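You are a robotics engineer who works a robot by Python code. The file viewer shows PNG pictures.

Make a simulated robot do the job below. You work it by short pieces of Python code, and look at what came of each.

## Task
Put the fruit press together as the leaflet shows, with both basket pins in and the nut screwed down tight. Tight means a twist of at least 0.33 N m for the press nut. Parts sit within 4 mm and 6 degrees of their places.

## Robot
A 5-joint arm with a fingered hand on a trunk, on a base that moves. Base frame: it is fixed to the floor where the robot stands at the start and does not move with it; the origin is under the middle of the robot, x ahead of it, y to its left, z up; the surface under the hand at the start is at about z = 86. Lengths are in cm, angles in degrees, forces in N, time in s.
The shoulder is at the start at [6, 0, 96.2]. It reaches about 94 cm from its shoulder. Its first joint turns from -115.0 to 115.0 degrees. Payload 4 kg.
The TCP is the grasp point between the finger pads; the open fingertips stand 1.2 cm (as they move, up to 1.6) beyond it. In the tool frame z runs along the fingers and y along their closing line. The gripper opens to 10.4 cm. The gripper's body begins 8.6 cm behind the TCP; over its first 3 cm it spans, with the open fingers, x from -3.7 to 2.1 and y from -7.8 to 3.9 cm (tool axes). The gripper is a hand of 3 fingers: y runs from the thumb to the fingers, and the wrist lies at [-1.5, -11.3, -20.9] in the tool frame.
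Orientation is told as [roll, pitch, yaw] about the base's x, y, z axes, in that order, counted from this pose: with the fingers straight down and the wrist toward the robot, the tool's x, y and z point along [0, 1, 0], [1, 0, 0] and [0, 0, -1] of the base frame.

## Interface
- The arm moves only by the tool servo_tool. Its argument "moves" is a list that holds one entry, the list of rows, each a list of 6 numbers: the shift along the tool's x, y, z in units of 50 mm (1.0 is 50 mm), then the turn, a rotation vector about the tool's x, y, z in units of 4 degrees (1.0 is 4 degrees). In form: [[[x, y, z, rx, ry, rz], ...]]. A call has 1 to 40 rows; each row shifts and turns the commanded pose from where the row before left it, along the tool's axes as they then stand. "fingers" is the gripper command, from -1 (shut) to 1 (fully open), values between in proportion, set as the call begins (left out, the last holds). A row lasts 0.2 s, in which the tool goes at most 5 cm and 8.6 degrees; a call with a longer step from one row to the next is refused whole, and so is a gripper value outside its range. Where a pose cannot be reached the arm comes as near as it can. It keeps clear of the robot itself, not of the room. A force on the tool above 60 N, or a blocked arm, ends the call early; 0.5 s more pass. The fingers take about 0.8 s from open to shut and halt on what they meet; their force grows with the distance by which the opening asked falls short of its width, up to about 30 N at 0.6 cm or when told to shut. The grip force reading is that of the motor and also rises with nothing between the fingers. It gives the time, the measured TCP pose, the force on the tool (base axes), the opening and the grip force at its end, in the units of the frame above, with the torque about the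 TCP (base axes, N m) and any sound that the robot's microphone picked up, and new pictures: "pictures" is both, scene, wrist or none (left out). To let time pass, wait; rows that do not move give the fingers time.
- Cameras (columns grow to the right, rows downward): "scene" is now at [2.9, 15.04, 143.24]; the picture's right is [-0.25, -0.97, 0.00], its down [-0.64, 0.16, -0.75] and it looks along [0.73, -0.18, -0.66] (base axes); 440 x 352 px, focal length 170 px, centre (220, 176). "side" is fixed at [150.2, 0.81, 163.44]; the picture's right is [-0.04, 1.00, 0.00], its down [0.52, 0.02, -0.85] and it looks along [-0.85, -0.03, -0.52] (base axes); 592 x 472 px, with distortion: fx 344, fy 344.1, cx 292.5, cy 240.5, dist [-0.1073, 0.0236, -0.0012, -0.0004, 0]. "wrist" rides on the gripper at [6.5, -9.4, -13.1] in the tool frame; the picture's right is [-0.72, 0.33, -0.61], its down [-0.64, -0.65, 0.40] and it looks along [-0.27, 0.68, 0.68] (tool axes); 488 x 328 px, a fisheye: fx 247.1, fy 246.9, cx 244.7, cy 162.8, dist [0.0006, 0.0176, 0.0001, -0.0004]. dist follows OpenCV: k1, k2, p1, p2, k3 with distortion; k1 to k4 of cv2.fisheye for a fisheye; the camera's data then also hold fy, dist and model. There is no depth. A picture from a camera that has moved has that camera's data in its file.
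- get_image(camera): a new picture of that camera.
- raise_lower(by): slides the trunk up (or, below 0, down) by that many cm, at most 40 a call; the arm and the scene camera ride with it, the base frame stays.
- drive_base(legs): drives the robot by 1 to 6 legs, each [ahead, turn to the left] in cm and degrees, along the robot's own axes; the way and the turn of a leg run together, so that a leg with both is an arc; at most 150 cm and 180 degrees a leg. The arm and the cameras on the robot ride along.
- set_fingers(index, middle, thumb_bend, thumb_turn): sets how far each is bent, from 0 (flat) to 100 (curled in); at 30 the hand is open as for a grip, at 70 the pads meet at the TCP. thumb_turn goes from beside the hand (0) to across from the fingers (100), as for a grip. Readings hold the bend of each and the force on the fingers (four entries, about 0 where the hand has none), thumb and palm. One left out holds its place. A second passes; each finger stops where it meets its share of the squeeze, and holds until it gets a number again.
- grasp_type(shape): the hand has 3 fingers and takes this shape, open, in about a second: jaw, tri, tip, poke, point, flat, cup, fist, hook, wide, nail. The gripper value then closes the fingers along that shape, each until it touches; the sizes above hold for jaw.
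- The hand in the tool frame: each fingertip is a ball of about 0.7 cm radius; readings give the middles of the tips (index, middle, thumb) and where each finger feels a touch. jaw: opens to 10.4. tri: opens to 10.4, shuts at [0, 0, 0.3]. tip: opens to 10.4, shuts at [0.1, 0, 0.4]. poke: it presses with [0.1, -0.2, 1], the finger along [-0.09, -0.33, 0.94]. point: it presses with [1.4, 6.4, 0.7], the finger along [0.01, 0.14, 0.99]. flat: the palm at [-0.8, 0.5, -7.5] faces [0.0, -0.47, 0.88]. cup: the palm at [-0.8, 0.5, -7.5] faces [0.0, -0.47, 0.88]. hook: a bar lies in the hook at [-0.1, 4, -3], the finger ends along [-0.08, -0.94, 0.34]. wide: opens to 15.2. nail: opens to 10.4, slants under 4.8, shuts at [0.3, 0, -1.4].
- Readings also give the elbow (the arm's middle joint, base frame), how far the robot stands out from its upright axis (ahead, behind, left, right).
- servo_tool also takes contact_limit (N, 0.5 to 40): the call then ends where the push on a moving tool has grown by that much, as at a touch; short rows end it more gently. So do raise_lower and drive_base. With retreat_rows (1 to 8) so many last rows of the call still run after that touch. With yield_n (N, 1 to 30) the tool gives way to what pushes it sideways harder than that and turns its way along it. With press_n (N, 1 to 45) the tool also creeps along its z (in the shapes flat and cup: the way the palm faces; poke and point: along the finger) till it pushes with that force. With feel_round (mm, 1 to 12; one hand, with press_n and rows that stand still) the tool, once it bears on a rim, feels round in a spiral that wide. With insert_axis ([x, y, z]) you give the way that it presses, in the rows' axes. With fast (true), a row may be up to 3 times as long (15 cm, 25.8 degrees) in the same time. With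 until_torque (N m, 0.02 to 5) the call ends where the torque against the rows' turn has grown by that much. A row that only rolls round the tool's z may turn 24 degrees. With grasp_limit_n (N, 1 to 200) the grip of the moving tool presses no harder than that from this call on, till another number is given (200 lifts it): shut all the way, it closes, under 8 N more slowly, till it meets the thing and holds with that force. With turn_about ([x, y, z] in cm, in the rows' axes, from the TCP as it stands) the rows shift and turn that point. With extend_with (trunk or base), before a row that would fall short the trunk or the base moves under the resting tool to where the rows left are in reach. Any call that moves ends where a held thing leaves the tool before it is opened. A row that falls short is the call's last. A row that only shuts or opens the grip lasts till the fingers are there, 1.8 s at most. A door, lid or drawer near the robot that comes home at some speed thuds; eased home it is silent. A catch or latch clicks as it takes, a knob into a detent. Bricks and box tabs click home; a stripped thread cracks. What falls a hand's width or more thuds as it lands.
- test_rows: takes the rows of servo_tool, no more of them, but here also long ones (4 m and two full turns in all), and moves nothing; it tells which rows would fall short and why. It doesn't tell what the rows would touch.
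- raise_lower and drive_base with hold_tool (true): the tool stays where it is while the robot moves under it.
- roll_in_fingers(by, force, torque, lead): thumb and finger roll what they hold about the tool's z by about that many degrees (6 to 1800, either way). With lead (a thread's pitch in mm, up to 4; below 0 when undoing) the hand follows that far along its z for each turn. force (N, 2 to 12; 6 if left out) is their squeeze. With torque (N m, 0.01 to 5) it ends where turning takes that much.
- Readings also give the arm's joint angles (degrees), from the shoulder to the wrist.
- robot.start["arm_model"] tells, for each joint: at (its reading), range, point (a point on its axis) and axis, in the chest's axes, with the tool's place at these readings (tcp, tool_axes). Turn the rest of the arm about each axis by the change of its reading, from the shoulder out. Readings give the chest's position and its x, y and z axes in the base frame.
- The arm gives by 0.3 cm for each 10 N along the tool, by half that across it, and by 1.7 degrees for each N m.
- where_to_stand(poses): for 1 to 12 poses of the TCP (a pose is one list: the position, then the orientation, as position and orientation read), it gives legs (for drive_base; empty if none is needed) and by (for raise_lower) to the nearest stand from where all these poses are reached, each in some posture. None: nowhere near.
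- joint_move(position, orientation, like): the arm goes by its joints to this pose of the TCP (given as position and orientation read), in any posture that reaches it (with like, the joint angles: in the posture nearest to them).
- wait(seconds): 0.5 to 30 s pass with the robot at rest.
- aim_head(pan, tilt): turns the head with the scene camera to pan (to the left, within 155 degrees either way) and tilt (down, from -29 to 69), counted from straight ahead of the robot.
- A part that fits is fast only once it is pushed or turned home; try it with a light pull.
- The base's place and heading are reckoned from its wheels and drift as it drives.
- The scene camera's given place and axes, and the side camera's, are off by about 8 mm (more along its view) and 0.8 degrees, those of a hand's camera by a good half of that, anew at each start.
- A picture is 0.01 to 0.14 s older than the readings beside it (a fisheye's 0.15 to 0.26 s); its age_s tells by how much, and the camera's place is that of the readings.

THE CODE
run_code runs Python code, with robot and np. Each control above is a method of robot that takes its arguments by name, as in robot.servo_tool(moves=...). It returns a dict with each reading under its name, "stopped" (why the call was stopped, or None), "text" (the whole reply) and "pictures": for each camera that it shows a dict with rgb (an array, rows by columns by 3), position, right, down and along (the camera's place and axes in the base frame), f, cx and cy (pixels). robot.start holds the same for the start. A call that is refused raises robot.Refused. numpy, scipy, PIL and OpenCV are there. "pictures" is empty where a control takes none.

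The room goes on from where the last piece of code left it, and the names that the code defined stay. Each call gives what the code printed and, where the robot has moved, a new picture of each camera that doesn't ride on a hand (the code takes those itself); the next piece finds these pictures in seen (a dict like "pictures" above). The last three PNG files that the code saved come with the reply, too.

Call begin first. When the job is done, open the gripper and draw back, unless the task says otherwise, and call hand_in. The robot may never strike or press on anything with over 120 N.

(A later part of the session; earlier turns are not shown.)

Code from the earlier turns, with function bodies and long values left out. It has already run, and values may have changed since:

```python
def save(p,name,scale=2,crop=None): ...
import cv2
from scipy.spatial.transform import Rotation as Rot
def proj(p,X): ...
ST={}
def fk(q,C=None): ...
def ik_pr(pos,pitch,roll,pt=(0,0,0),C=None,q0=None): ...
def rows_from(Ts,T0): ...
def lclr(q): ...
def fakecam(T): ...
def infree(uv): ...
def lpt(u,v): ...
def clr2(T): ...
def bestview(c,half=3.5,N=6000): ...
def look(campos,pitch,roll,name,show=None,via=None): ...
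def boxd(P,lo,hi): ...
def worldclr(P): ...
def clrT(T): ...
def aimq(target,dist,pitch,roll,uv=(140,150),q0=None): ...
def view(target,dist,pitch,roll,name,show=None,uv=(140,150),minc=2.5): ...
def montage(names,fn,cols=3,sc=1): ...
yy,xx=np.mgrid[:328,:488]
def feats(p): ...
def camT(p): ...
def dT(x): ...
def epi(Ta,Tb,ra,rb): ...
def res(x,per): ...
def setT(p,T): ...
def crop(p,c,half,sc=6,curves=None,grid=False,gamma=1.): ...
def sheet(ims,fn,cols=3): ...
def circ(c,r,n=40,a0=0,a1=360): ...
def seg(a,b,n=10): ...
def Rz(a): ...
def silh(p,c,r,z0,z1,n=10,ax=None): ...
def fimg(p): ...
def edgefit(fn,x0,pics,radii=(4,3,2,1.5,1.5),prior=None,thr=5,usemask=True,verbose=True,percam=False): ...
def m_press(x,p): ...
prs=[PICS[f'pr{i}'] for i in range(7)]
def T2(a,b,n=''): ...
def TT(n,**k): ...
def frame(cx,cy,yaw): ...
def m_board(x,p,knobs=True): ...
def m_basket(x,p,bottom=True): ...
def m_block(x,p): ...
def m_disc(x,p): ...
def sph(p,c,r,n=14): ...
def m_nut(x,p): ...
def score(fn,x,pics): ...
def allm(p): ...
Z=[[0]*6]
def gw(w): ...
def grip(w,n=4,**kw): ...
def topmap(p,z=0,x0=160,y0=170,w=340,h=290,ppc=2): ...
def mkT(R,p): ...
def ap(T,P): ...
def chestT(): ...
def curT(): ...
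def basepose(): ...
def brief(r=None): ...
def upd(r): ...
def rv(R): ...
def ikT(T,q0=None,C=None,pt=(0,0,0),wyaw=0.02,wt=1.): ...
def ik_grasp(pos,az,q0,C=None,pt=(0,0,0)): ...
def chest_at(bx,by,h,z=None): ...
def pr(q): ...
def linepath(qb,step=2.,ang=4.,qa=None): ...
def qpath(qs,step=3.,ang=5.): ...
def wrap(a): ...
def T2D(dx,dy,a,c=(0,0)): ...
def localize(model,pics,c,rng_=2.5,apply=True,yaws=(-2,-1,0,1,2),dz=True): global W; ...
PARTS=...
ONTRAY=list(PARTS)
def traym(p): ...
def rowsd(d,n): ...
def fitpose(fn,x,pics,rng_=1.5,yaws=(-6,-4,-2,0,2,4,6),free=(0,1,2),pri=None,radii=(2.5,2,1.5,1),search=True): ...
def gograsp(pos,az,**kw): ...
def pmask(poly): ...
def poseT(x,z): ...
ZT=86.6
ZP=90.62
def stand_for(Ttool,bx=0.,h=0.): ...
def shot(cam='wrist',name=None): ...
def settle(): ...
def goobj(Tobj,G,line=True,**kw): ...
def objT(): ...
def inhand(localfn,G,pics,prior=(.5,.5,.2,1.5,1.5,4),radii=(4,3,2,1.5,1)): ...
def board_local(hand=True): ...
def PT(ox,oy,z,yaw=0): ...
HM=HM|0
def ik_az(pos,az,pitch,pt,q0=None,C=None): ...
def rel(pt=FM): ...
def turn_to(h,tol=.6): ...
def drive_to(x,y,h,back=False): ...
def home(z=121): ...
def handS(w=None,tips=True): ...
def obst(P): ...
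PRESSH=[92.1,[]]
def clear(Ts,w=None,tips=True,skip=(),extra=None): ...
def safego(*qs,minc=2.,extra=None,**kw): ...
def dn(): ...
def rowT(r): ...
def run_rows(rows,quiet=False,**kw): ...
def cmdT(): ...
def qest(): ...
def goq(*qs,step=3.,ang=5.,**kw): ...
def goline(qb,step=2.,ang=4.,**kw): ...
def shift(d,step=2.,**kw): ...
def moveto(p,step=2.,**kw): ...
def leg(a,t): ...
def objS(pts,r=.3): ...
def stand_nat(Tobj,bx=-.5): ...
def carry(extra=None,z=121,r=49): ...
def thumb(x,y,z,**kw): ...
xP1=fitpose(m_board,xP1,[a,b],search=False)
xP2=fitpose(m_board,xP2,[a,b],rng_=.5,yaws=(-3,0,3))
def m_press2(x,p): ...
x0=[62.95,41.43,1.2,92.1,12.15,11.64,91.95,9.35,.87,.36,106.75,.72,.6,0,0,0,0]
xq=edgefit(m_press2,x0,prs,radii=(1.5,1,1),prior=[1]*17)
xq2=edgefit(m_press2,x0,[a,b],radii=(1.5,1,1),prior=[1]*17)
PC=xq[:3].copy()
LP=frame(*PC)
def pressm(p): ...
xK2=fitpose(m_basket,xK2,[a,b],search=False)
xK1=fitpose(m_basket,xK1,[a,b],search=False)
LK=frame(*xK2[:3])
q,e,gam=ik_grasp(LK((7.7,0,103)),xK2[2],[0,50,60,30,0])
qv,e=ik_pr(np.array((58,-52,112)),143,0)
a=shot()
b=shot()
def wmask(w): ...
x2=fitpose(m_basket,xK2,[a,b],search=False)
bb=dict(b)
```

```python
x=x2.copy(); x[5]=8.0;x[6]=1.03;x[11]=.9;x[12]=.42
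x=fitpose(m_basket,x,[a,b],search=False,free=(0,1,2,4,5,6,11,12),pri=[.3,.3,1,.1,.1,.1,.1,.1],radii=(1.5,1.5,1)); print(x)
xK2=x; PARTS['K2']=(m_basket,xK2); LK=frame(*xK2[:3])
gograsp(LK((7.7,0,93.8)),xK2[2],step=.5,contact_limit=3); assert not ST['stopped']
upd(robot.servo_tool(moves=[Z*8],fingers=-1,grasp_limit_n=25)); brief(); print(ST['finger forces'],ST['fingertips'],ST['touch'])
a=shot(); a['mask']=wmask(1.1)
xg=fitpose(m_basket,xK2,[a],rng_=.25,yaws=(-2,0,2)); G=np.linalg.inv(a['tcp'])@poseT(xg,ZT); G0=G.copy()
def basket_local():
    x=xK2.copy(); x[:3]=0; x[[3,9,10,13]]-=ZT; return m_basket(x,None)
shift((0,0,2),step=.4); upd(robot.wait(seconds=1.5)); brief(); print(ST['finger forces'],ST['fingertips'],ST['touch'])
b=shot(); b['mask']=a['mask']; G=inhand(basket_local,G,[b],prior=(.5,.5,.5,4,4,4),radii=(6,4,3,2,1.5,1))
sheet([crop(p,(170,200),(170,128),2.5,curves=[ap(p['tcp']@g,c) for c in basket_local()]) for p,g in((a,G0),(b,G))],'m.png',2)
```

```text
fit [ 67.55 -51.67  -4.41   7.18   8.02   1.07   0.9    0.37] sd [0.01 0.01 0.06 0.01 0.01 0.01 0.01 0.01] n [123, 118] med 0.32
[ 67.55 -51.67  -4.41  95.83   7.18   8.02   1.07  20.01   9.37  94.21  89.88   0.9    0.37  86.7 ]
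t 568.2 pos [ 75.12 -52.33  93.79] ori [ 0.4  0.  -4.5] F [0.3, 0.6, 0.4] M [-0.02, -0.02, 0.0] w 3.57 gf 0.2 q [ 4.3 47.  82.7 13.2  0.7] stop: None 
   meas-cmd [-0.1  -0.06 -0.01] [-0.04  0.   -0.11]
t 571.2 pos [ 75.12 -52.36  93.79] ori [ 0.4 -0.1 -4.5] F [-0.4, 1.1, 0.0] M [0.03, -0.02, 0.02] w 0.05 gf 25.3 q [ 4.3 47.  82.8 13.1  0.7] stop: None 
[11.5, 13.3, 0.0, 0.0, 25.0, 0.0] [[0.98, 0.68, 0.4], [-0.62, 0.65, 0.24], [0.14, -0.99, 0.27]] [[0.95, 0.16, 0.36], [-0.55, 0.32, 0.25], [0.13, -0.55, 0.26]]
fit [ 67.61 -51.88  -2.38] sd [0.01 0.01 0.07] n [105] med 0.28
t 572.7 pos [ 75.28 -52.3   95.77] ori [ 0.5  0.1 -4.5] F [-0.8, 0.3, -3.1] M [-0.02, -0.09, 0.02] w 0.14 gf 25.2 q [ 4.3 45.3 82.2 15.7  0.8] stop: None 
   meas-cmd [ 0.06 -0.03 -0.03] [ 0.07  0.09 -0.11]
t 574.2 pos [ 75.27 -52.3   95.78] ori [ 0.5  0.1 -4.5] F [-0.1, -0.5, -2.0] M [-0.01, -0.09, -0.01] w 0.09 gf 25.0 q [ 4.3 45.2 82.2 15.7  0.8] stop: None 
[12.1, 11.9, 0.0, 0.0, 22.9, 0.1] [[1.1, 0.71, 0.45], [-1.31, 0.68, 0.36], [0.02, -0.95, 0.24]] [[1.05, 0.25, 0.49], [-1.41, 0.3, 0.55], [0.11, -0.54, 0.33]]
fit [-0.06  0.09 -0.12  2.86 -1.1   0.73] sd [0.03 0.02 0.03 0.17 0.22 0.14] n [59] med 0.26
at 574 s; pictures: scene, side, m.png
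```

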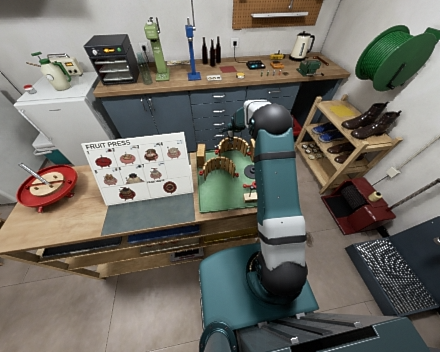

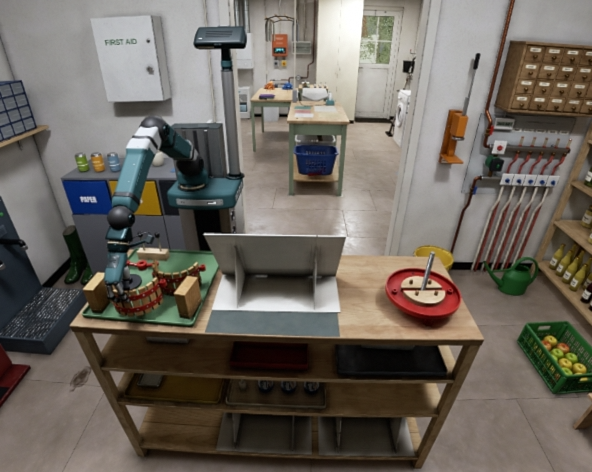

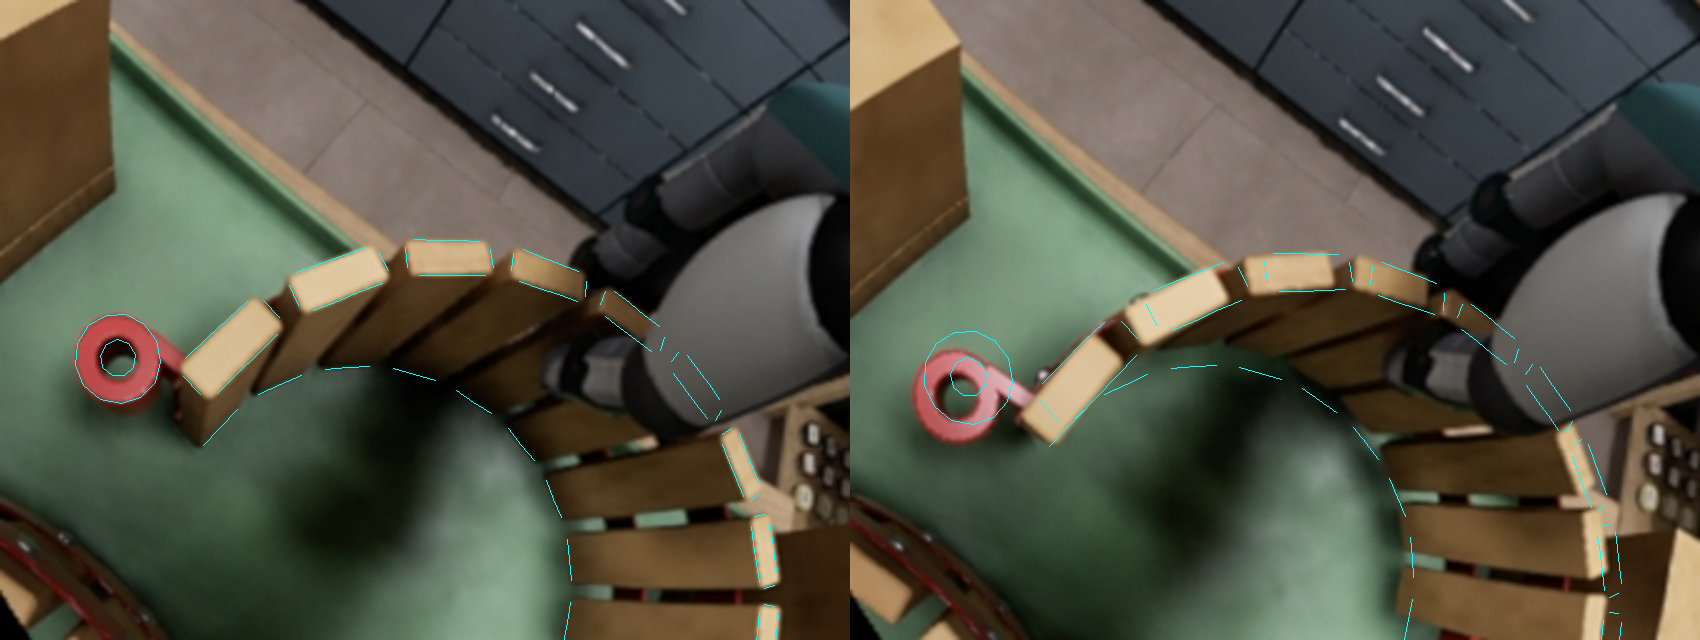

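```python
def inhand_search(localfn,G,pics,rx=range(-16,17,2),ry=(-4,-2,0,2,4),rz=(-4,-2,0,2,4),piv=(0,0,.3)):
    cs=localfn(); best=(-1,None); Pv=mkT(np.eye(3),piv); Pi=np.linalg.inv(Pv)
    for a_ in rx:
        for b_ in ry:
            for c_ in rz:
                D=Pv@dT(np.array([0,0,0,a_,b_,c_.__float__()]))@Pi
                s_=score(lambda x,p:[ap(p['tcp']@D@G,c) for c in cs],None,pics)
                if s_>best[0]: best=(s_,D,(a_,b_,c_))
    G1=best[1]@G
    def fn(x,p): return [ap(p['tcp']@Pv@dT(x)@Pi@G1,c) for c in cs]
    x=edgefit(fn,np.zeros(6),pics,radii=(4,3,2,1.5,1),prior=(.3,.3,.3,3,3,3),verbose=False); G2=Pv@dT(x)@Pi@G1
    D=Pi@G2@np.linalg.inv(G)@Pv; print('search',best[2],'change: shift',D[:3,3],'rot',rv(D[:3,:3])); return G2
G=inhand_search(basket_local,G0,[b])
upd(robot.wait(seconds=3)); brief(); print(ST['finger forces'],ST['fingertips'],ST['touch'])
c=shot(); c['mask']=a['mask']; G2=inhand_search(basket_local,G0,[c])
sheet([crop(p,(170,200),(170,128),2.5,curves=[ap(p['tcp']@g,c) for c in basket_local()]) for p,g in((b,G),(c,G2))],'m.png',2)
save(shot('side'),'d.png',7,(80,230,200,330))
```

```text
search (-8, 2, -2) change: shift [ 0.36 -0.    0.05] rot [-5.03  4.73 -4.02]
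t 577.2 pos [ 75.27 -52.29  95.78] ori [ 0.5  0.1 -4.5] F [-1.3, 0.6, -2.4] M [-0.02, -0.08, -0.01] w 0.04 gf 25.2 q [ 4.3 45.3 82.2 15.7  0.8] stop: None 
[22.2, 17.5, 0.0, 0.0, 22.8, 0.0] [[0.62, 0.4, 0.31], [-0.5, 0.93, 0.43], [-0.4, -0.83, 0.18]] [[0.55, 0.53, 0.52], [-0.51, 0.56, 0.44], [-0.4, -0.38, 0.13]]
search (2, 2, 4) change: shift [-0.13  0.07  0.07] rot [2.11 1.15 5.16]
at 577 s; pictures: scene, side, m.png, d.png
```

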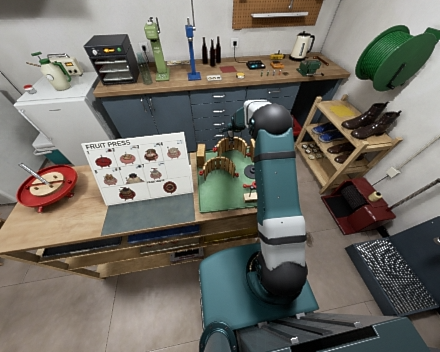

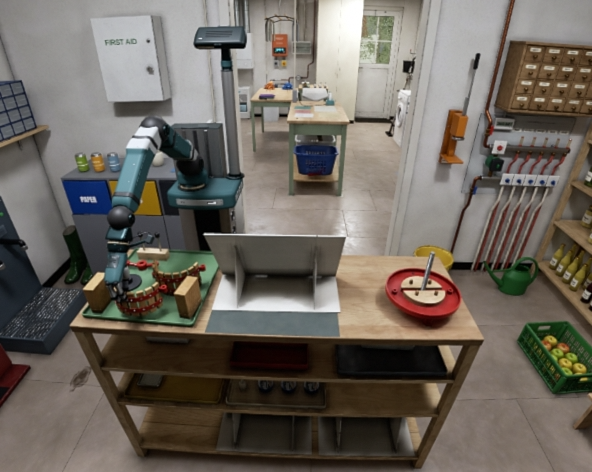

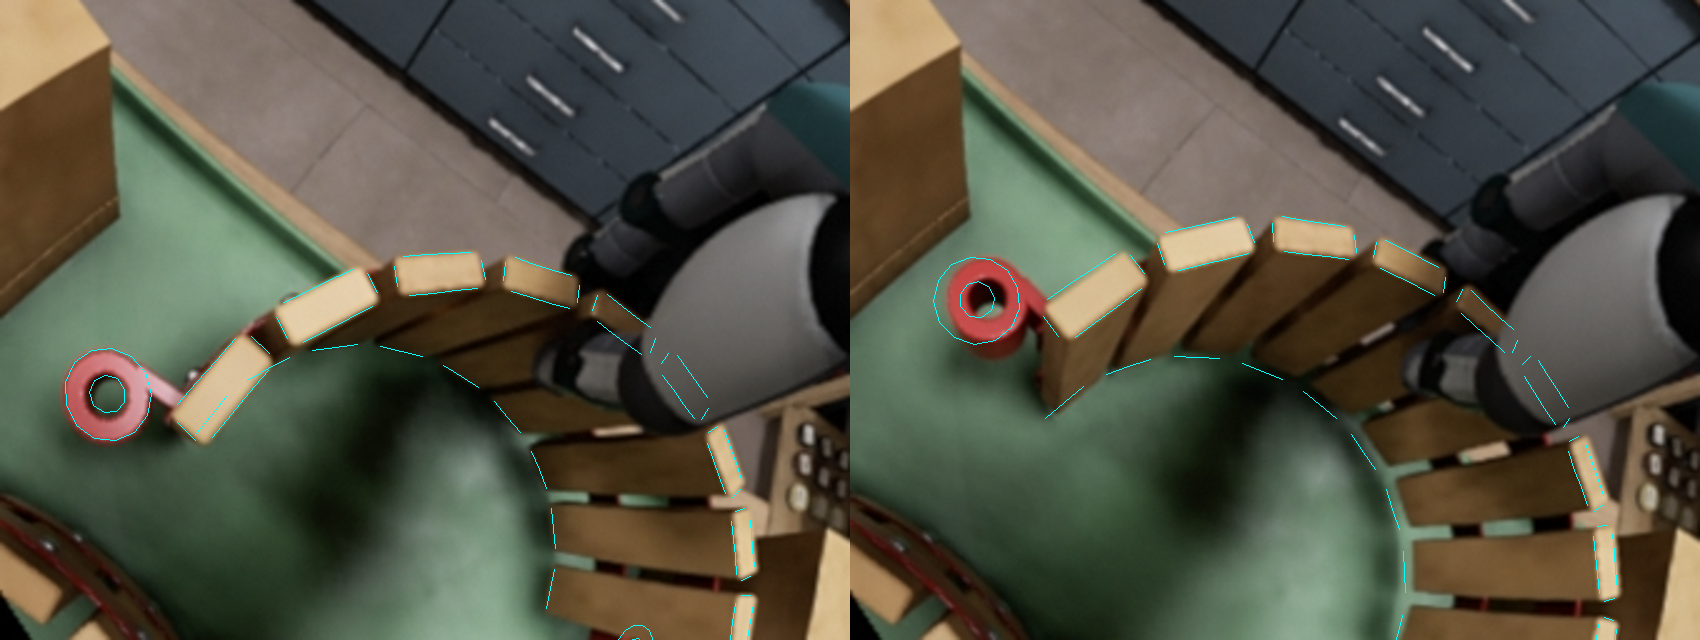

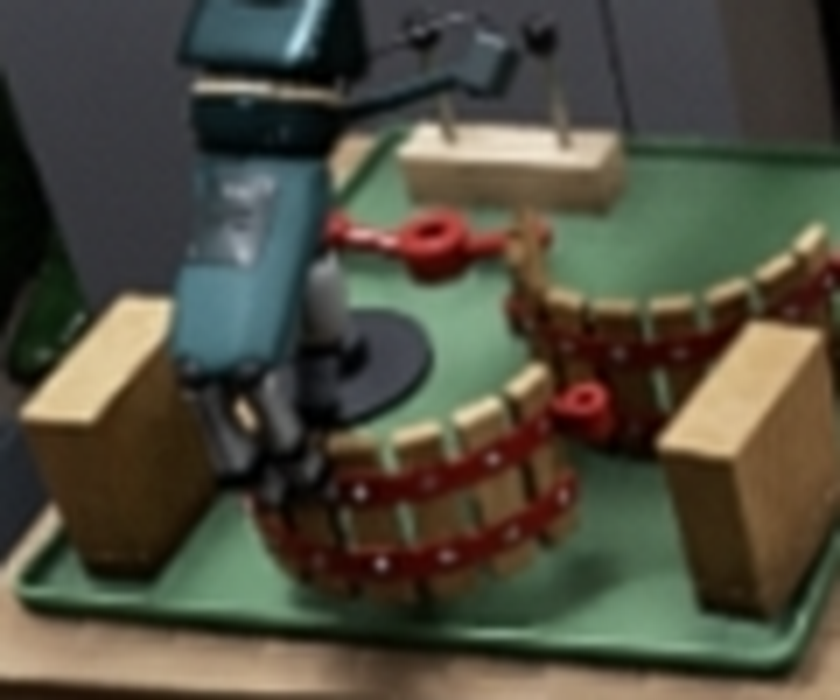

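```python
def logf(n=5,dt=.5):
    for i in range(n):
        upd(robot.wait(seconds=dt)); print(ST['time'],ST['grip_width'],ST['grasp_force'],ST['finger forces'][:2],ST['finger forces'][4],ST['fingertips'],ST['bend'],ST['contact_force'],ST['moment'])
logf(5)
run_rows(rowsd((0,0,-2.05),12),contact_limit=5); logf(2)
```

```text
577.7 0.25 25.2 [26.8, 14.4] 21.9 [[0.17, 0.5, 0.32], [-0.87, 0.82, 0.29], [-0.55, -0.85, 0.23]] [71.0, 70.0, 68.0, 100.0] [0.0, 0.0, -2.1] [-0.01, -0.05, -0.01]
578.2 0.25 25.1 [25.0, 11.7] 20.2 [[0.17, 0.42, 0.34], [-1.04, 0.86, 0.31], [-0.43, -0.93, 0.17]] [71.0, 70.0, 68.0, 100.0] [0.0, 0.6, -2.2] [-0.02, -0.05, -0.01]
578.7 0.15 25.0 [19.2, 10.4] 21.6 [[0.8, 0.29, 0.27], [-1.04, 0.86, 0.31], [-0.12, -0.9, 0.31]] [71.0, 70.0, 69.0, 100.0] [0.1, -0.5, -2.3] [-0.02, -0.06, 0.01]
579.2 0.17 25.1 [17.6, 10.1] 19.3 [[0.64, 0.35, 0.34], [-1.22, 0.73, 0.28], [0.04, -0.87, 0.26]] [71.0, 70.0, 69.0, 100.0] [-0.8, 0.3, -2.0] [-0.04, -0.07, 0.02]
579.7 0.11 24.6 [20.0, 11.6] 21.6 [[0.79, 0.48, 0.38], [-1.02, 0.7, 0.32], [0.04, -0.87, 0.26]] [71.0, 70.0, 69.0, 100.0] [0.0, -0.6, -2.3] [-0.03, -0.08, 0.01]
t 582.3 pos [ 75.35 -52.25  93.92] ori [ 0.5  0.1 -4.5] F [-1.3, 0.1, -0.4] M [-0.05, -0.02, -0.01] w 0.02 gf 24.7 q [ 4.3 47.  82.4 13.7  0.8] stop: None 
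   meas-cmd [0.12 0.02 0.17] [ 0.07  0.09 -0.11]
582.8 0.02 24.7 [17.5, 14.7] 21.6 [[0.86, 0.37, 0.29], [-0.85, 0.76, 0.39], [-0.08, -0.79, 0.17]] [71.0, 69.0, 69.0, 100.0] [0.0, -0.3, -1.4] [-0.02, -0.1, 0.01]
583.3 0.02 24.9 [17.6, 14.6] 21.6 [[0.86, 0.37, 0.29], [-0.85, 0.76, 0.39], [-0.08, -0.79, 0.17]] [71.0, 69.0, 69.0, 100.0] [0.0, 0.7, -1.3] [-0.03, -0.08, 0.02]
at 583 s; pictures: scene, side
```

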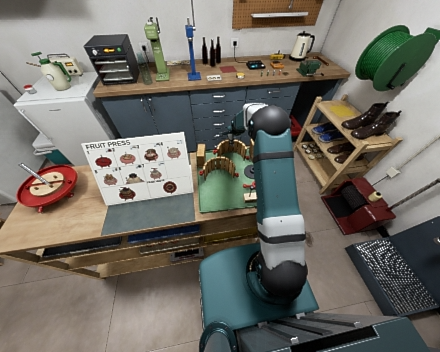

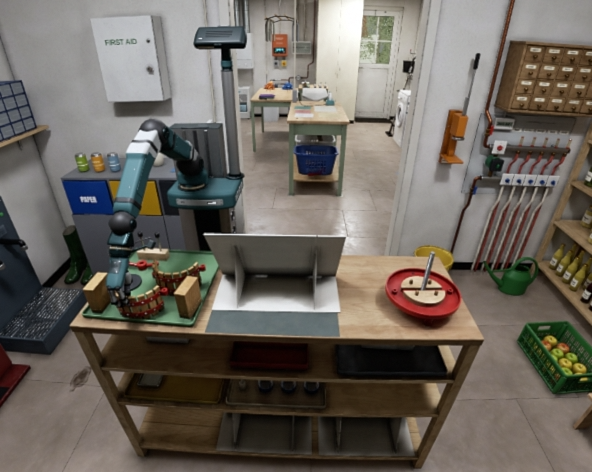

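```python
run_rows(rowsd((0,0,-.25),3),contact_limit=4)
grip(3.6,6); settle(); a=shot(); a['mask']=wmask(3.6)
xK2=fitpose(m_basket,xK2,[a],rng_=1,yaws=range(-8,9,2)); PARTS['K2']=(m_basket,xK2); LK=frame(*xK2[:3])
gograsp(LK((7.65,0,93.8)),xK2[2],step=.5,contact_limit=3)
upd(robot.servo_tool(moves=[Z*8],fingers=-1,grasp_limit_n=12)); brief(); logf(1)
a=shot(); a['mask']=wmask(1.1)
xg=fitpose(m_basket,xK2,[a],rng_=.25,yaws=(-2,0,2)); G0=np.linalg.inv(a['tcp'])@poseT(xg,ZT)
shift((0,0,2),step=.3); logf(6)
b=shot(); b['mask']=a['mask']; logf(2); c=shot(); c['mask']=a['mask']
G=inhand_search(basket_local,G0,[b]); G2=inhand_search(basket_local,G0,[c])
sheet([crop(p,(170,200),(170,128),2.5,curves=[ap(p['tcp']@g,c) for c in basket_local()]) for p,g in((b,G),(c,G2))],'m.png',2)
```

```text
NEW stopped in row 3 the force on the tool changed by as much as was asked; the commanded pose now lies on the row's line, as far along as the tool got
t 584.6 pos [ 75.25 -52.35  93.96] ori [ 0.4  0.1 -4.5] F [0.1, -0.2, -1.3] M [-0.07, -0.02, 0.02] w 0.07 gf 25.1 q [ 4.4 47.  82.4 13.8  0.6] stop: stopped in row 3: the force on the tool changed by as much as was asked; the commanded pose now lies on the row's line, as far along as the tool got 
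fit [ 67.6  -50.94 -12.29] sd [0.01 0.01 0.07] n [100] med 0.23
t 588.2 pos [ 75.07 -52.59  93.77] ori [  5.9   0.  -12.3] F [-0.7, 0.0, -1.2] M [0.03, -0.04, 0.0] w 3.74 gf 0.1 q [ 4.9 46.6 84.3 11.7  9.7] stop: None 
   meas-cmd [-0.   -0.02 -0.03] [ 0.01 -0.   -0.03]
t 591.4 pos [ 75.09 -52.57  93.76] ori [  5.9   0.  -12.3] F [0.5, -0.3, -0.1] M [0.01, -0.04, 0.0] w 0.4 gf 11.8 q [ 4.9 46.6 84.3 11.7  9.7] stop: None 
591.9 0.36 12.0 [6.7, 4.5] 11.0 [[0.86, 0.63, 0.41], [-0.88, 0.63, 0.39], [0.02, -1.29, 0.3]] [70.0, 70.0, 66.0, 100.0] [0.4, 0.1, 0.4] [0.04, 0.0, -0.02]
fit [ 67.3  -50.9  -11.86] sd [0.01 0.01 0.05] n [113] med 0.26
t 593.8 pos [ 75.08 -52.55  95.77] ori [  5.9  -0.1 -12.2] F [0.1, 0.3, -1.9] M [0.0, -0.13, 0.0] w 0.34 gf 12.0 q [ 4.9 44.5 84.4 13.6  9.7] stop: None 
   meas-cmd [ 0.01  0.02 -0.03] [-0.01 -0.1   0.07]
594.3 0.27 12.1 [6.8, 4.5] 11.4 [[0.77, 0.5, 0.35], [-0.82, 0.7, 0.47], [0.0, -1.32, 0.22]] [70.0, 70.0, 66.0, 100.0] [0.0, 0.2, -2.3] [-0.01, -0.09, 0.01]
594.8 0.27 12.2 [6.8, 4.4] 11.4 [[0.77, 0.5, 0.35], [-0.82, 0.7, 0.47], [0.0, -1.32, 0.22]] [70.0, 70.0, 66.0, 100.0] [0.2, 0.0, -2.3] [-0.01, -0.09, 0.02]
595.3 0.27 12.0 [6.9, 4.4] 11.5 [[0.77, 0.5, 0.35], [-0.82, 0.7, 0.47], [0.0, -1.32, 0.22]] [70.0, 70.0, 66.0, 100.0] [-0.3, 0.0, -3.1] [-0.02, -0.08, 0.02]
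595.8 0.3 12.1 [6.4, 4.2] 11.1 [[0.77, 0.5, 0.35], [-0.85, 0.68, 0.33], [0.0, -1.32, 0.22]] [71.0, 70.0, 66.0, 100.0] [-0.3, 0.0, -2.4] [0.0, -0.06, 0.01]
596.3 0.3 12.4 [6.4, 4.1] 11.1 [[0.77, 0.5, 0.35], [-0.85, 0.68, 0.33], [0.0, -1.32, 0.22]] [71.0, 70.0, 66.0, 100.0] [-0.3, -0.6, -2.2] [-0.02, -0.05, 0.02]
596.8 0.3 11.5 [6.5, 4.1] 11.0 [[0.77, 0.5, 0.35], [-0.85, 0.68, 0.33], [0.0, -1.32, 0.22]] [71.0, 70.0, 66.0, 100.0] [0.9, -0.2, -2.2] [0.02, -0.04, -0.02]
597.3 0.3 11.6 [6.6, 4.0] 11.0 [[0.77, 0.5, 0.35], [-0.85, 0.68, 0.33], [0.0, -1.32, 0.22]] [71.0, 70.0, 66.0, 100.0] [0.3, -0.6, -2.6] [-0.02, -0.1, 0.04]
597.8 0.29 12.4 [6.7, 4.2] 11.4 [[0.77, 0.5, 0.35], [-0.85, 0.68, 0.33], [0.0, -1.32, 0.22]] [70.0, 70.0, 66.0, 100.0] [0.6, -0.6, -2.3] [-0.03, -0.06, 0.0]
search (-10, 0, -4) change: shift [-0.01 -0.1  -0.03] rot [-8.61  0.85 -3.48]
search (-8, 0, -2) change: shift [ 0.01 -0.09 -0.03] rot [-8.32  0.6  -2.72]
at 598 s; pictures: scene, side, m.png
```

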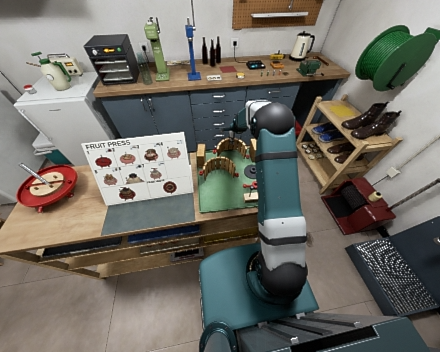

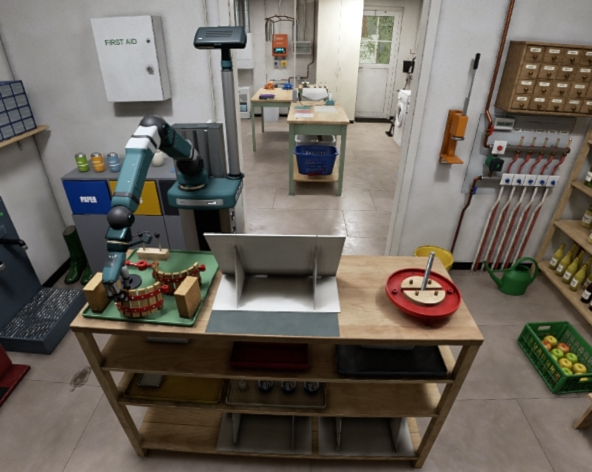

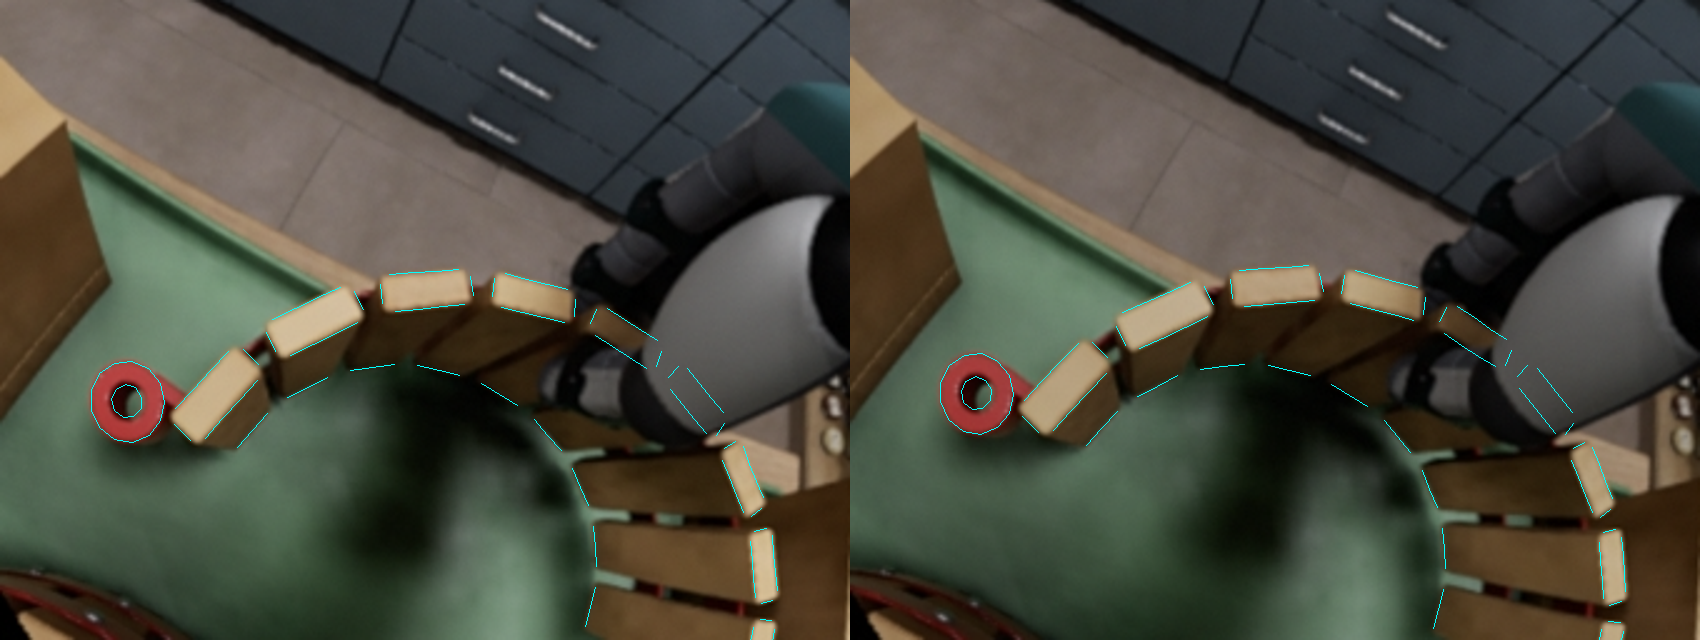

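```python
ONTRAY.remove('K2'); G=G2
KP=np.vstack([circ((0,0,z),8.2,10,-90,90) for z in(0,4.5,9.2)]+[[[0,10.3,7],[0,-10.3,2.5],[-.9,9.4,7],[-.9,-9.4,2.5]]])
shift((0,0,13),step=1,contact_limit=5); assert not ST['stopped']
shift((-6,0,12),step=1.5,quiet=True); carry(objS(KP),z=126,r=51); logf(2)
st=stand_for(PT(0,0,ZP)@np.linalg.inv(G0),-.5); print(st)
drive_to(*st); logf(2)
b=shot(); b['mask']=wmask(1.1); G=inhand_search(basket_local,G0,[b])
sheet([crop(p,(170,200),(170,128),2.5,curves=[ap(p['tcp']@g,c) for c in basket_local()]) for p,g in((b,G),)],'m.png',2)
```

```text
t 603.5 pos [ 74.97 -52.56 108.57] ori [  5.8  -0.1 -12.2] F [-0.3, -0.1, -2.5] M [-0.01, -0.05, -0.02] w 0.29 gf 11.9 q [ 4.9 34.7 78.8 29.   9.6] stop: None 
   meas-cmd [-0.1   0.01 -0.23] [-0.11 -0.08  0.07]
608.6 0.39 12.8 [6.4, 4.5] 11.2 [[0.87, 0.43, 0.37], [-0.85, 0.68, 0.33], [0.13, -1.23, 0.26]] [70.0, 70.0, 66.0, 100.0] [0.2, -0.5, -1.9] [-0.01, -0.06, -0.01]
609.1 0.39 12.3 [6.4, 4.4] 11.3 [[0.87, 0.43, 0.37], [-0.85, 0.68, 0.33], [0.13, -1.23, 0.26]] [70.0, 70.0, 66.0, 100.0] [0.0, -0.7, -1.5] [-0.03, -0.1, -0.01]
(-0.5, np.float64(29.724131971752758), 0.0)
base [ 0.04 27.61 -1.32] t 621.5
622.0 0.14 12.2 [7.2, 3.3] 11.1 [[0.88, 0.39, 0.38], [-0.88, 0.71, 0.5], [0.09, -1.26, 0.29]] [71.0, 69.0, 66.0, 100.0] [0.0, -0.2, -2.7] [-0.03, -0.04, -0.03]
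622.5 0.14 12.5 [7.2, 3.2] 11.0 [[0.88, 0.39, 0.38], [-0.88, 0.71, 0.5], [0.09, -1.26, 0.29]] [71.0, 69.0, 66.0, 100.0] [0.1, 0.5, -1.8] [-0.01, -0.04, -0.01]
search (-16, 2, -4) change: shift [0.04 0.14 0.01] rot [-16.42   3.09  -6.33]
at 623 s; pictures: scene, side, m.png
```

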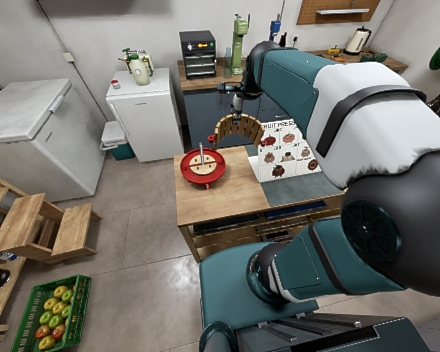

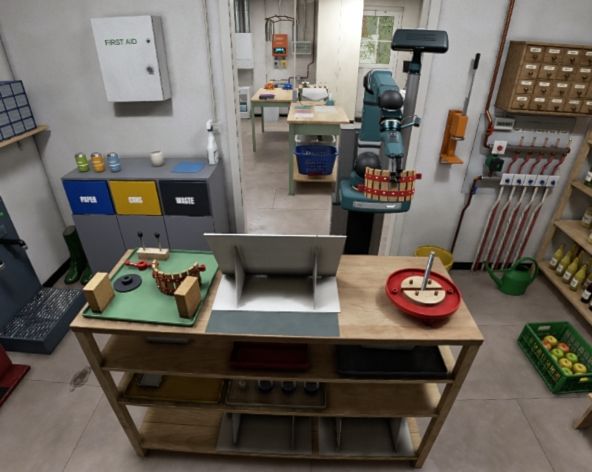

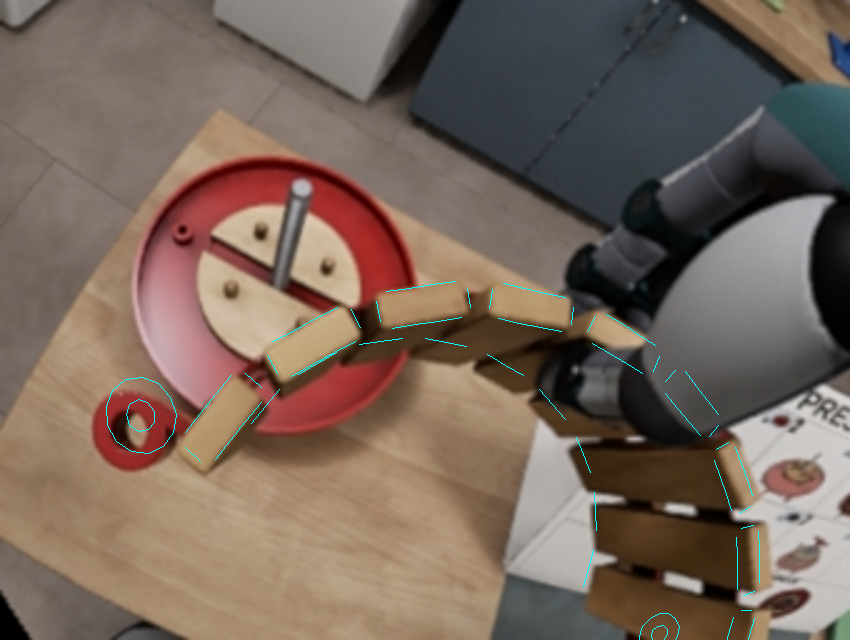

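```python
G=inhand_search(basket_local,G0,[b],rx=range(-34,-12,2),ry=(-2,0,2,4,6),rz=(-10,-8,-6,-4,-2))
def heldmask(G,pts_list,w):
    m=wmask(w); f=fakecam(np.eye(4))
    for P_ in pts_list: cv2.fillConvexPoly(m,cv2.convexHull(proj(f,ap(G,P_)).round().astype(np.int32)),0)
    return cv2.erode(m,np.ones((5,5),np.uint8))
KH=[np.vstack([circ((0,0,z),r_,3,a_-10,a_+10) for z in(0,9.3) for r_ in(7.1,8.3)]) for a_ in range(-80,81,20)]+[np.vstack([circ((0,9.37,z),1,8) for z in(5.8,7.7)]),np.vstack([circ((0,-9.37,z),1,8) for z in(1.5,3.4)])]
moveto((70,41,122),step=1.5); settle(); c=shot(); c['mask']=wmask(1.1)
G=inhand_search(basket_local,G,[c],rx=range(-4,5,2),ry=(-2,0,2),rz=(-2,0,2))
b['mask']=c['mask']=heldmask(G,KH,1.1)
def pressm(p): return m_press2(xq,p)+m_board(xP1,p)+m_board(xP2,p)
localize(pressm,[b,c],PC[:2],rng_=3)
print('tilt',rv(objT()[:3,:3]))
sheet([crop(p,(170,200),(170,128),2.5,curves=pressm(p)+[ap(p['tcp']@G,c) for c in basket_local()]) for p in(b,c)],'m.png',2)
```

```text
search (-14, 0, -6) change: shift [ 0.12 -0.05  0.02] rot [-10.67   2.77  -7.22]
t 626.2 pos [ 70.34  40.8  121.85] ori [5.7 0.  2.4] F [-0.9, 0.0, -2.7] M [0.0, -0.06, -0.01] w 0.26 gf 11.9 q [-11.3  26.2  70.2  46.2   9.4] stop: None 
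   meas-cmd [ 0.34 -0.2  -0.15] [-0.11  0.09 -0.13]
search (0, 0, 0) change: shift [-0.06  0.04 -0.01] rot [-0.25 -0.23  0.9 ]
fit [-0.62 -1.19  0.63  0.08] sd [0.05 0.05 0.13 0.05] n [212, 204] med 0.16
base now [ 0.52 29.49 -1.95]
tilt [  2.35 -11.52   7.39]
at 627 s; pictures: scene, side, m.png
```

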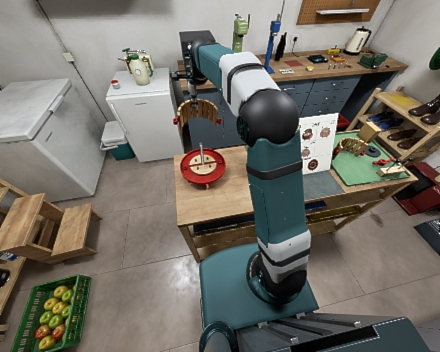

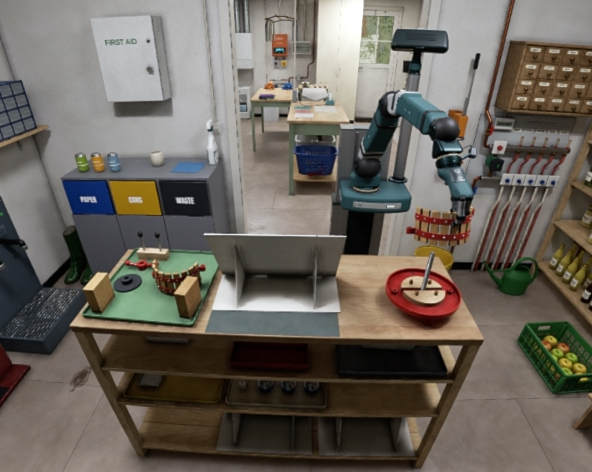

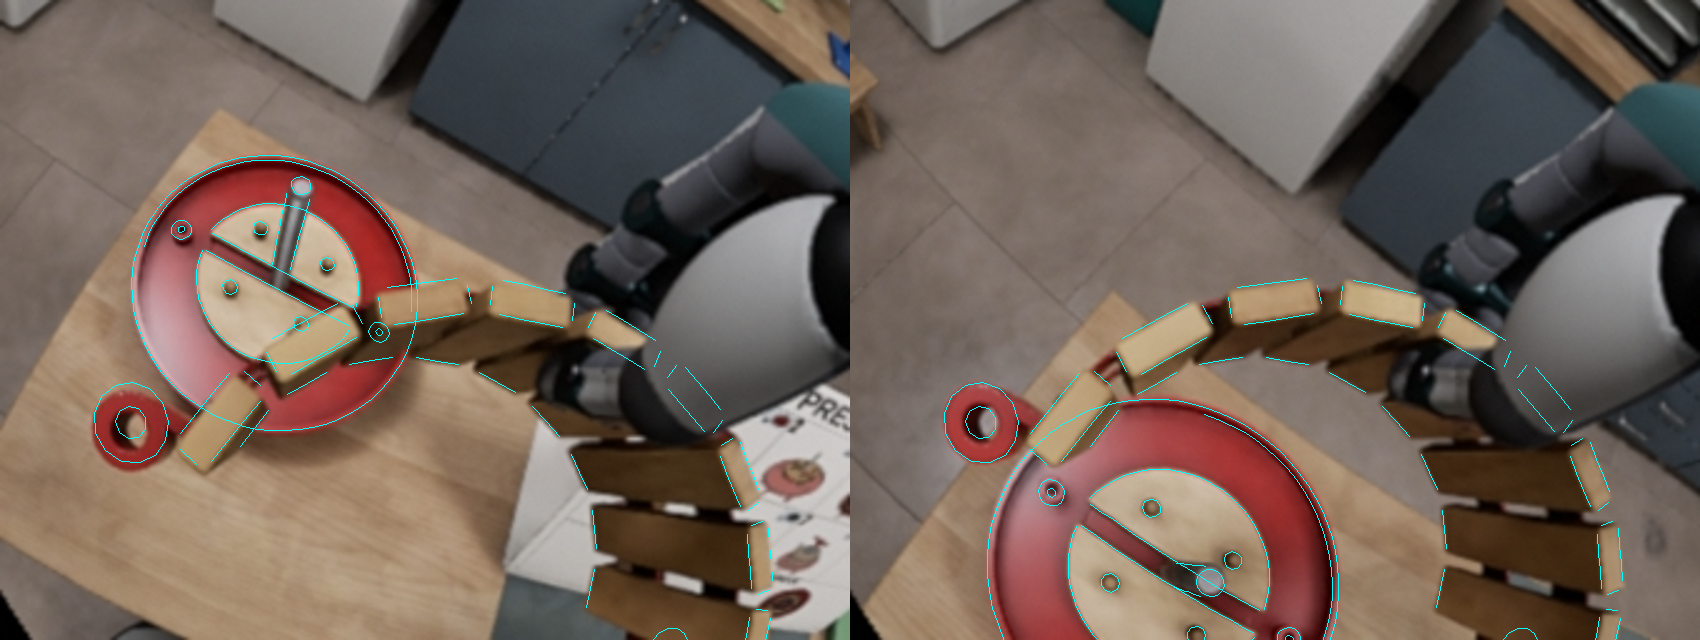

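```python
def yaw_of(T): R=T[:3,:3]; return np.degrees(np.arctan2(-R[0,1],R[1,1]))
def roll_of(T): return np.degrees(np.arcsin(T[2,1]))
def pose_for(G,sag,x,y,z,flip=0,C=None,pt=(0,0,0)):
    """held half with its chord level, tilted by sag about the chord"""
    To=mkT(Rz(PC[2]+flip)@Rot.from_euler('y',sag,degrees=True).as_matrix(),LP((x,y,z))); q,e=ikT(To@np.linalg.inv(G),qest(),C=C); return q,e
bp=basepose()
for h in(0,20,35,50,65):
    C=chest_at(bp[0],bp[1],h); q,e=pose_for(G,-11.5,2.5,0,ZP,C=C); print(h,q,e)
```

```text
0 [-8.87 38.84 88.33 15.53  6.77] [0.   0.   8.08]
20 [12.93 38.85 88.3  15.54  6.77] [0.   0.   6.28]
35 [29.19 39.61 86.92 16.15  6.77] [0.   0.   5.02]
50 [45.25 40.99 84.43 17.26  6.77] [0.   0.   3.95]
65 [61.04 42.9  80.95 18.82  6.78] [0.   0.   3.16]
at 627 s; pictures: none, as the robot has not moved
```

```python
moveto((55,37,124),step=1.5,quiet=True)
turn_to(88,2); bp=basepose(); leg(38.4-6*np.sin(np.radians(bp[2]))-bp[1],0); print(basepose())
q,e=ik_pr(np.array((52,38,126)),*pr(qest())); safego(q,extra=objS(KP),ang=3.5,step=2.5); settle(); b=shot()
moveto((70,41,122),step=1.5); settle(); c=shot(); c['mask']=wmask(1.1)
G=inhand_search(basket_local,G,[c],rx=range(-6,7,2),ry=(-4,-2,0,2,4),rz=(-6,-4,-2,0,2,4,6))
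b['mask']=c['mask']=heldmask(G,KH,1.1)
localize(pressm,[b,c],PC[:2],rng_=2)
print('tilt',rv(objT()[:3,:3]),pose_for(G,-11.5,2.5,0,ZP))
upd(robot.aim_head(pan=-85,tilt=48))
sheet([crop(p,(170,200),(170,128),2.5,curves=pressm(p)+[ap(p['tcp']@G,c) for c in basket_local()]) for p in(b,c)],'m.png',2)
```

```text
[ 0.36 32.17 88.65]
t 643.0 pos [ 52.1   38.   125.73] ori [  5.7   0.  -10. ] F [0.2, 0.6, -3.1] M [-0.01, -0.05, -0.01] w 0.36 gf 12.1 q [91.2  0.8 97.7 44.   9.5] stop: None 
   meas-cmd [ 0.1   0.   -0.27] [ 0.11 -0.   -0.07]
t 646.6 pos [ 70.05  41.18 121.74] ori [ 5.7  0.3 -7. ] F [0.2, -0.2, -2.4] M [-0.01, -0.04, 0.03] w 0.28 gf 12.2 q [88.1 34.9 56.8 51.2  9.5] stop: None 
   meas-cmd [ 0.05  0.18 -0.26] [ 0.14  0.3  -0.25]
search (-2, 0, 4) change: shift [0.02 0.02 0.03] rot [-1.38  0.11  3.  ]
fit [-0.09  0.17  0.09  0.16] sd [0.05 0.05 0.11 0.05] n [146, 254] med 0.19
base now [ 0.44 32.09 88.56]
tilt [  1.17 -12.48  -4.46] (array([87.43, 47.13, 72.51, 24.2 ,  6.82]), array([ 0.  ,  0.  , -2.63]))
at 649 s; pictures: scene, side, m.png
```

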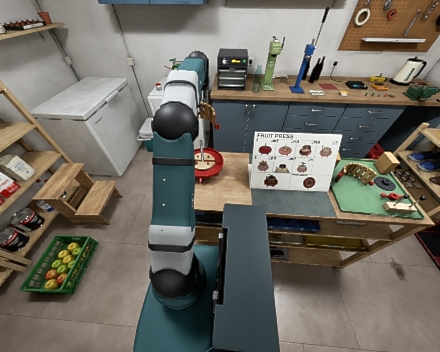

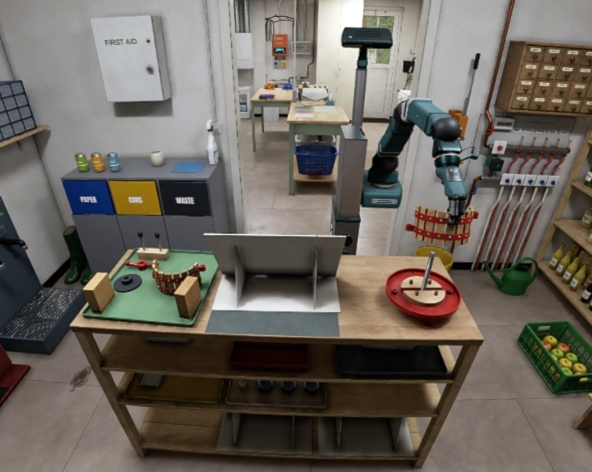

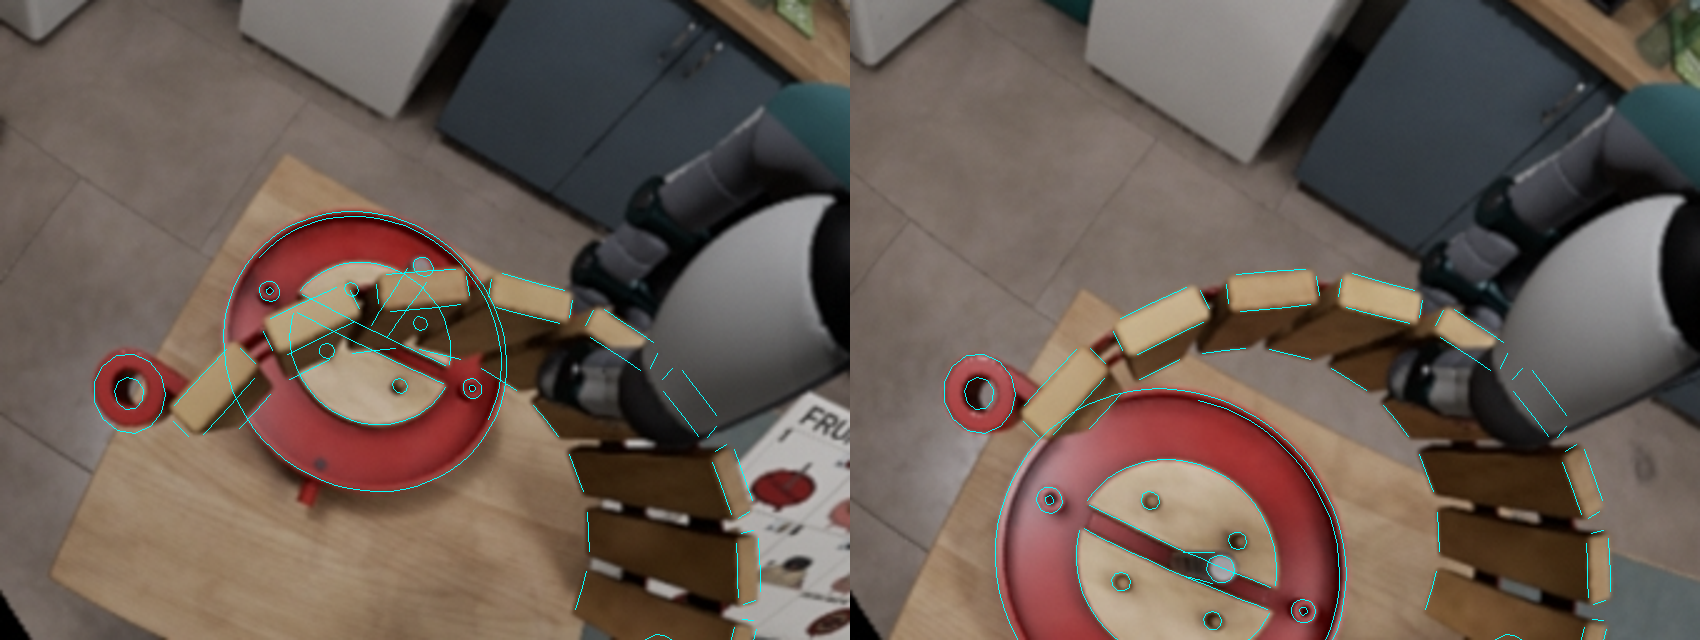

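```python
leg(-2,0)
def sag_of(T): return -np.degrees(np.arcsin(T[2,0]))
sg=sag_of(objT()); 
q,e=pose_for(G,sg,2.4,.1,103); print(sg,q,e); goline(q,step=1.5,contact_limit=5); settle(); c=shot(); c['mask']=wmask(1.1)
G=inhand_search(basket_local,G,[c],rx=(-2,0,2),ry=(-2,0,2),rz=(-4,-2,0,2,4))
c['mask']=heldmask(G,KH,1.1); localize(pressm,[c],PC[:2],rng_=.75,yaws=(0,),dz=False)
sg=sag_of(objT()); q,e=pose_for(G,sg,2.4,.1,94); print(sg,q,e,clear([fk(q)],1.1)); goline(q,step=.7,contact_limit=3); settle(); b=shot(); b['mask']=wmask(1.1)
G=inhand_search(basket_local,G,[b],rx=(-2,0,2),ry=(-2,0,2),rz=(-2,0,2))
def orel(): T=objT(); print('obj',(T[:3,3]-LP((0,0,ZP)))@Rz(PC[2]),'yaw',round(wrap(yaw_of(T)-PC[2]),1),'roll',round(roll_of(T),1),'sag',round(sag_of(T),1))
orel()
sheet([crop(p,(170,200),(170,128),2.5,curves=pressm(p)+[ap(p['tcp']@G,c) for c in basket_local()]) for p in(c,b)],'m.png',2)
save(shot('side'),'d.png',6,(370,200,490,330))
```

```text
-12.416371425845176 [85.7  39.53 65.24 38.14  6.73] [ 0.    0.   -0.84]
t 655.0 pos [ 71.55  41.82 111.8 ] ori [ 4.2  0.  -2.6] F [-0.3, 0.4, -2.5] M [0.03, -0.07, 0.0] w 0.28 gf 12.3 q [85.8 39.4 65.5 38.   7. ] stop: None 
   meas-cmd [0.04 0.15 0.13] [ 0.13 -0.13 -0.28]
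search (0, 0, 0) change: shift [-0.02  0.01 -0.  ] rot [0.1  0.3  0.11]
fit [ 0.03 -0.19  0.33  0.  ] sd [0.01 0.01 0.12 0.  ] n [200] med 0.29
base now [ 0.31 30.82 88.24]
-12.451905714656027 [85.81 44.06 72.36 26.37  6.24] [ 0.    0.   -0.98] {'spindle': 4.2}
t 659.7 pos [ 71.42  41.71 102.63] ori [ 3.8 -0.1 -2.5] F [0.4, -0.7, -1.6] M [0.0, -0.06, 0.01] w 0.28 gf 11.5 q [85.9 43.8 72.8 26.1  6.2] stop: None 
   meas-cmd [-0.08  0.02 -0.04] [ 0.03 -0.08 -0.07]
search (0, 0, 0) change: shift [-0.02 -0.01  0.02] rot [0.2  0.12 0.14]
obj [2.32 0.27 3.33] yaw -1.2 roll 0.2 sag -12.3
at 660 s; pictures: scene, side, m.png, d.png
```

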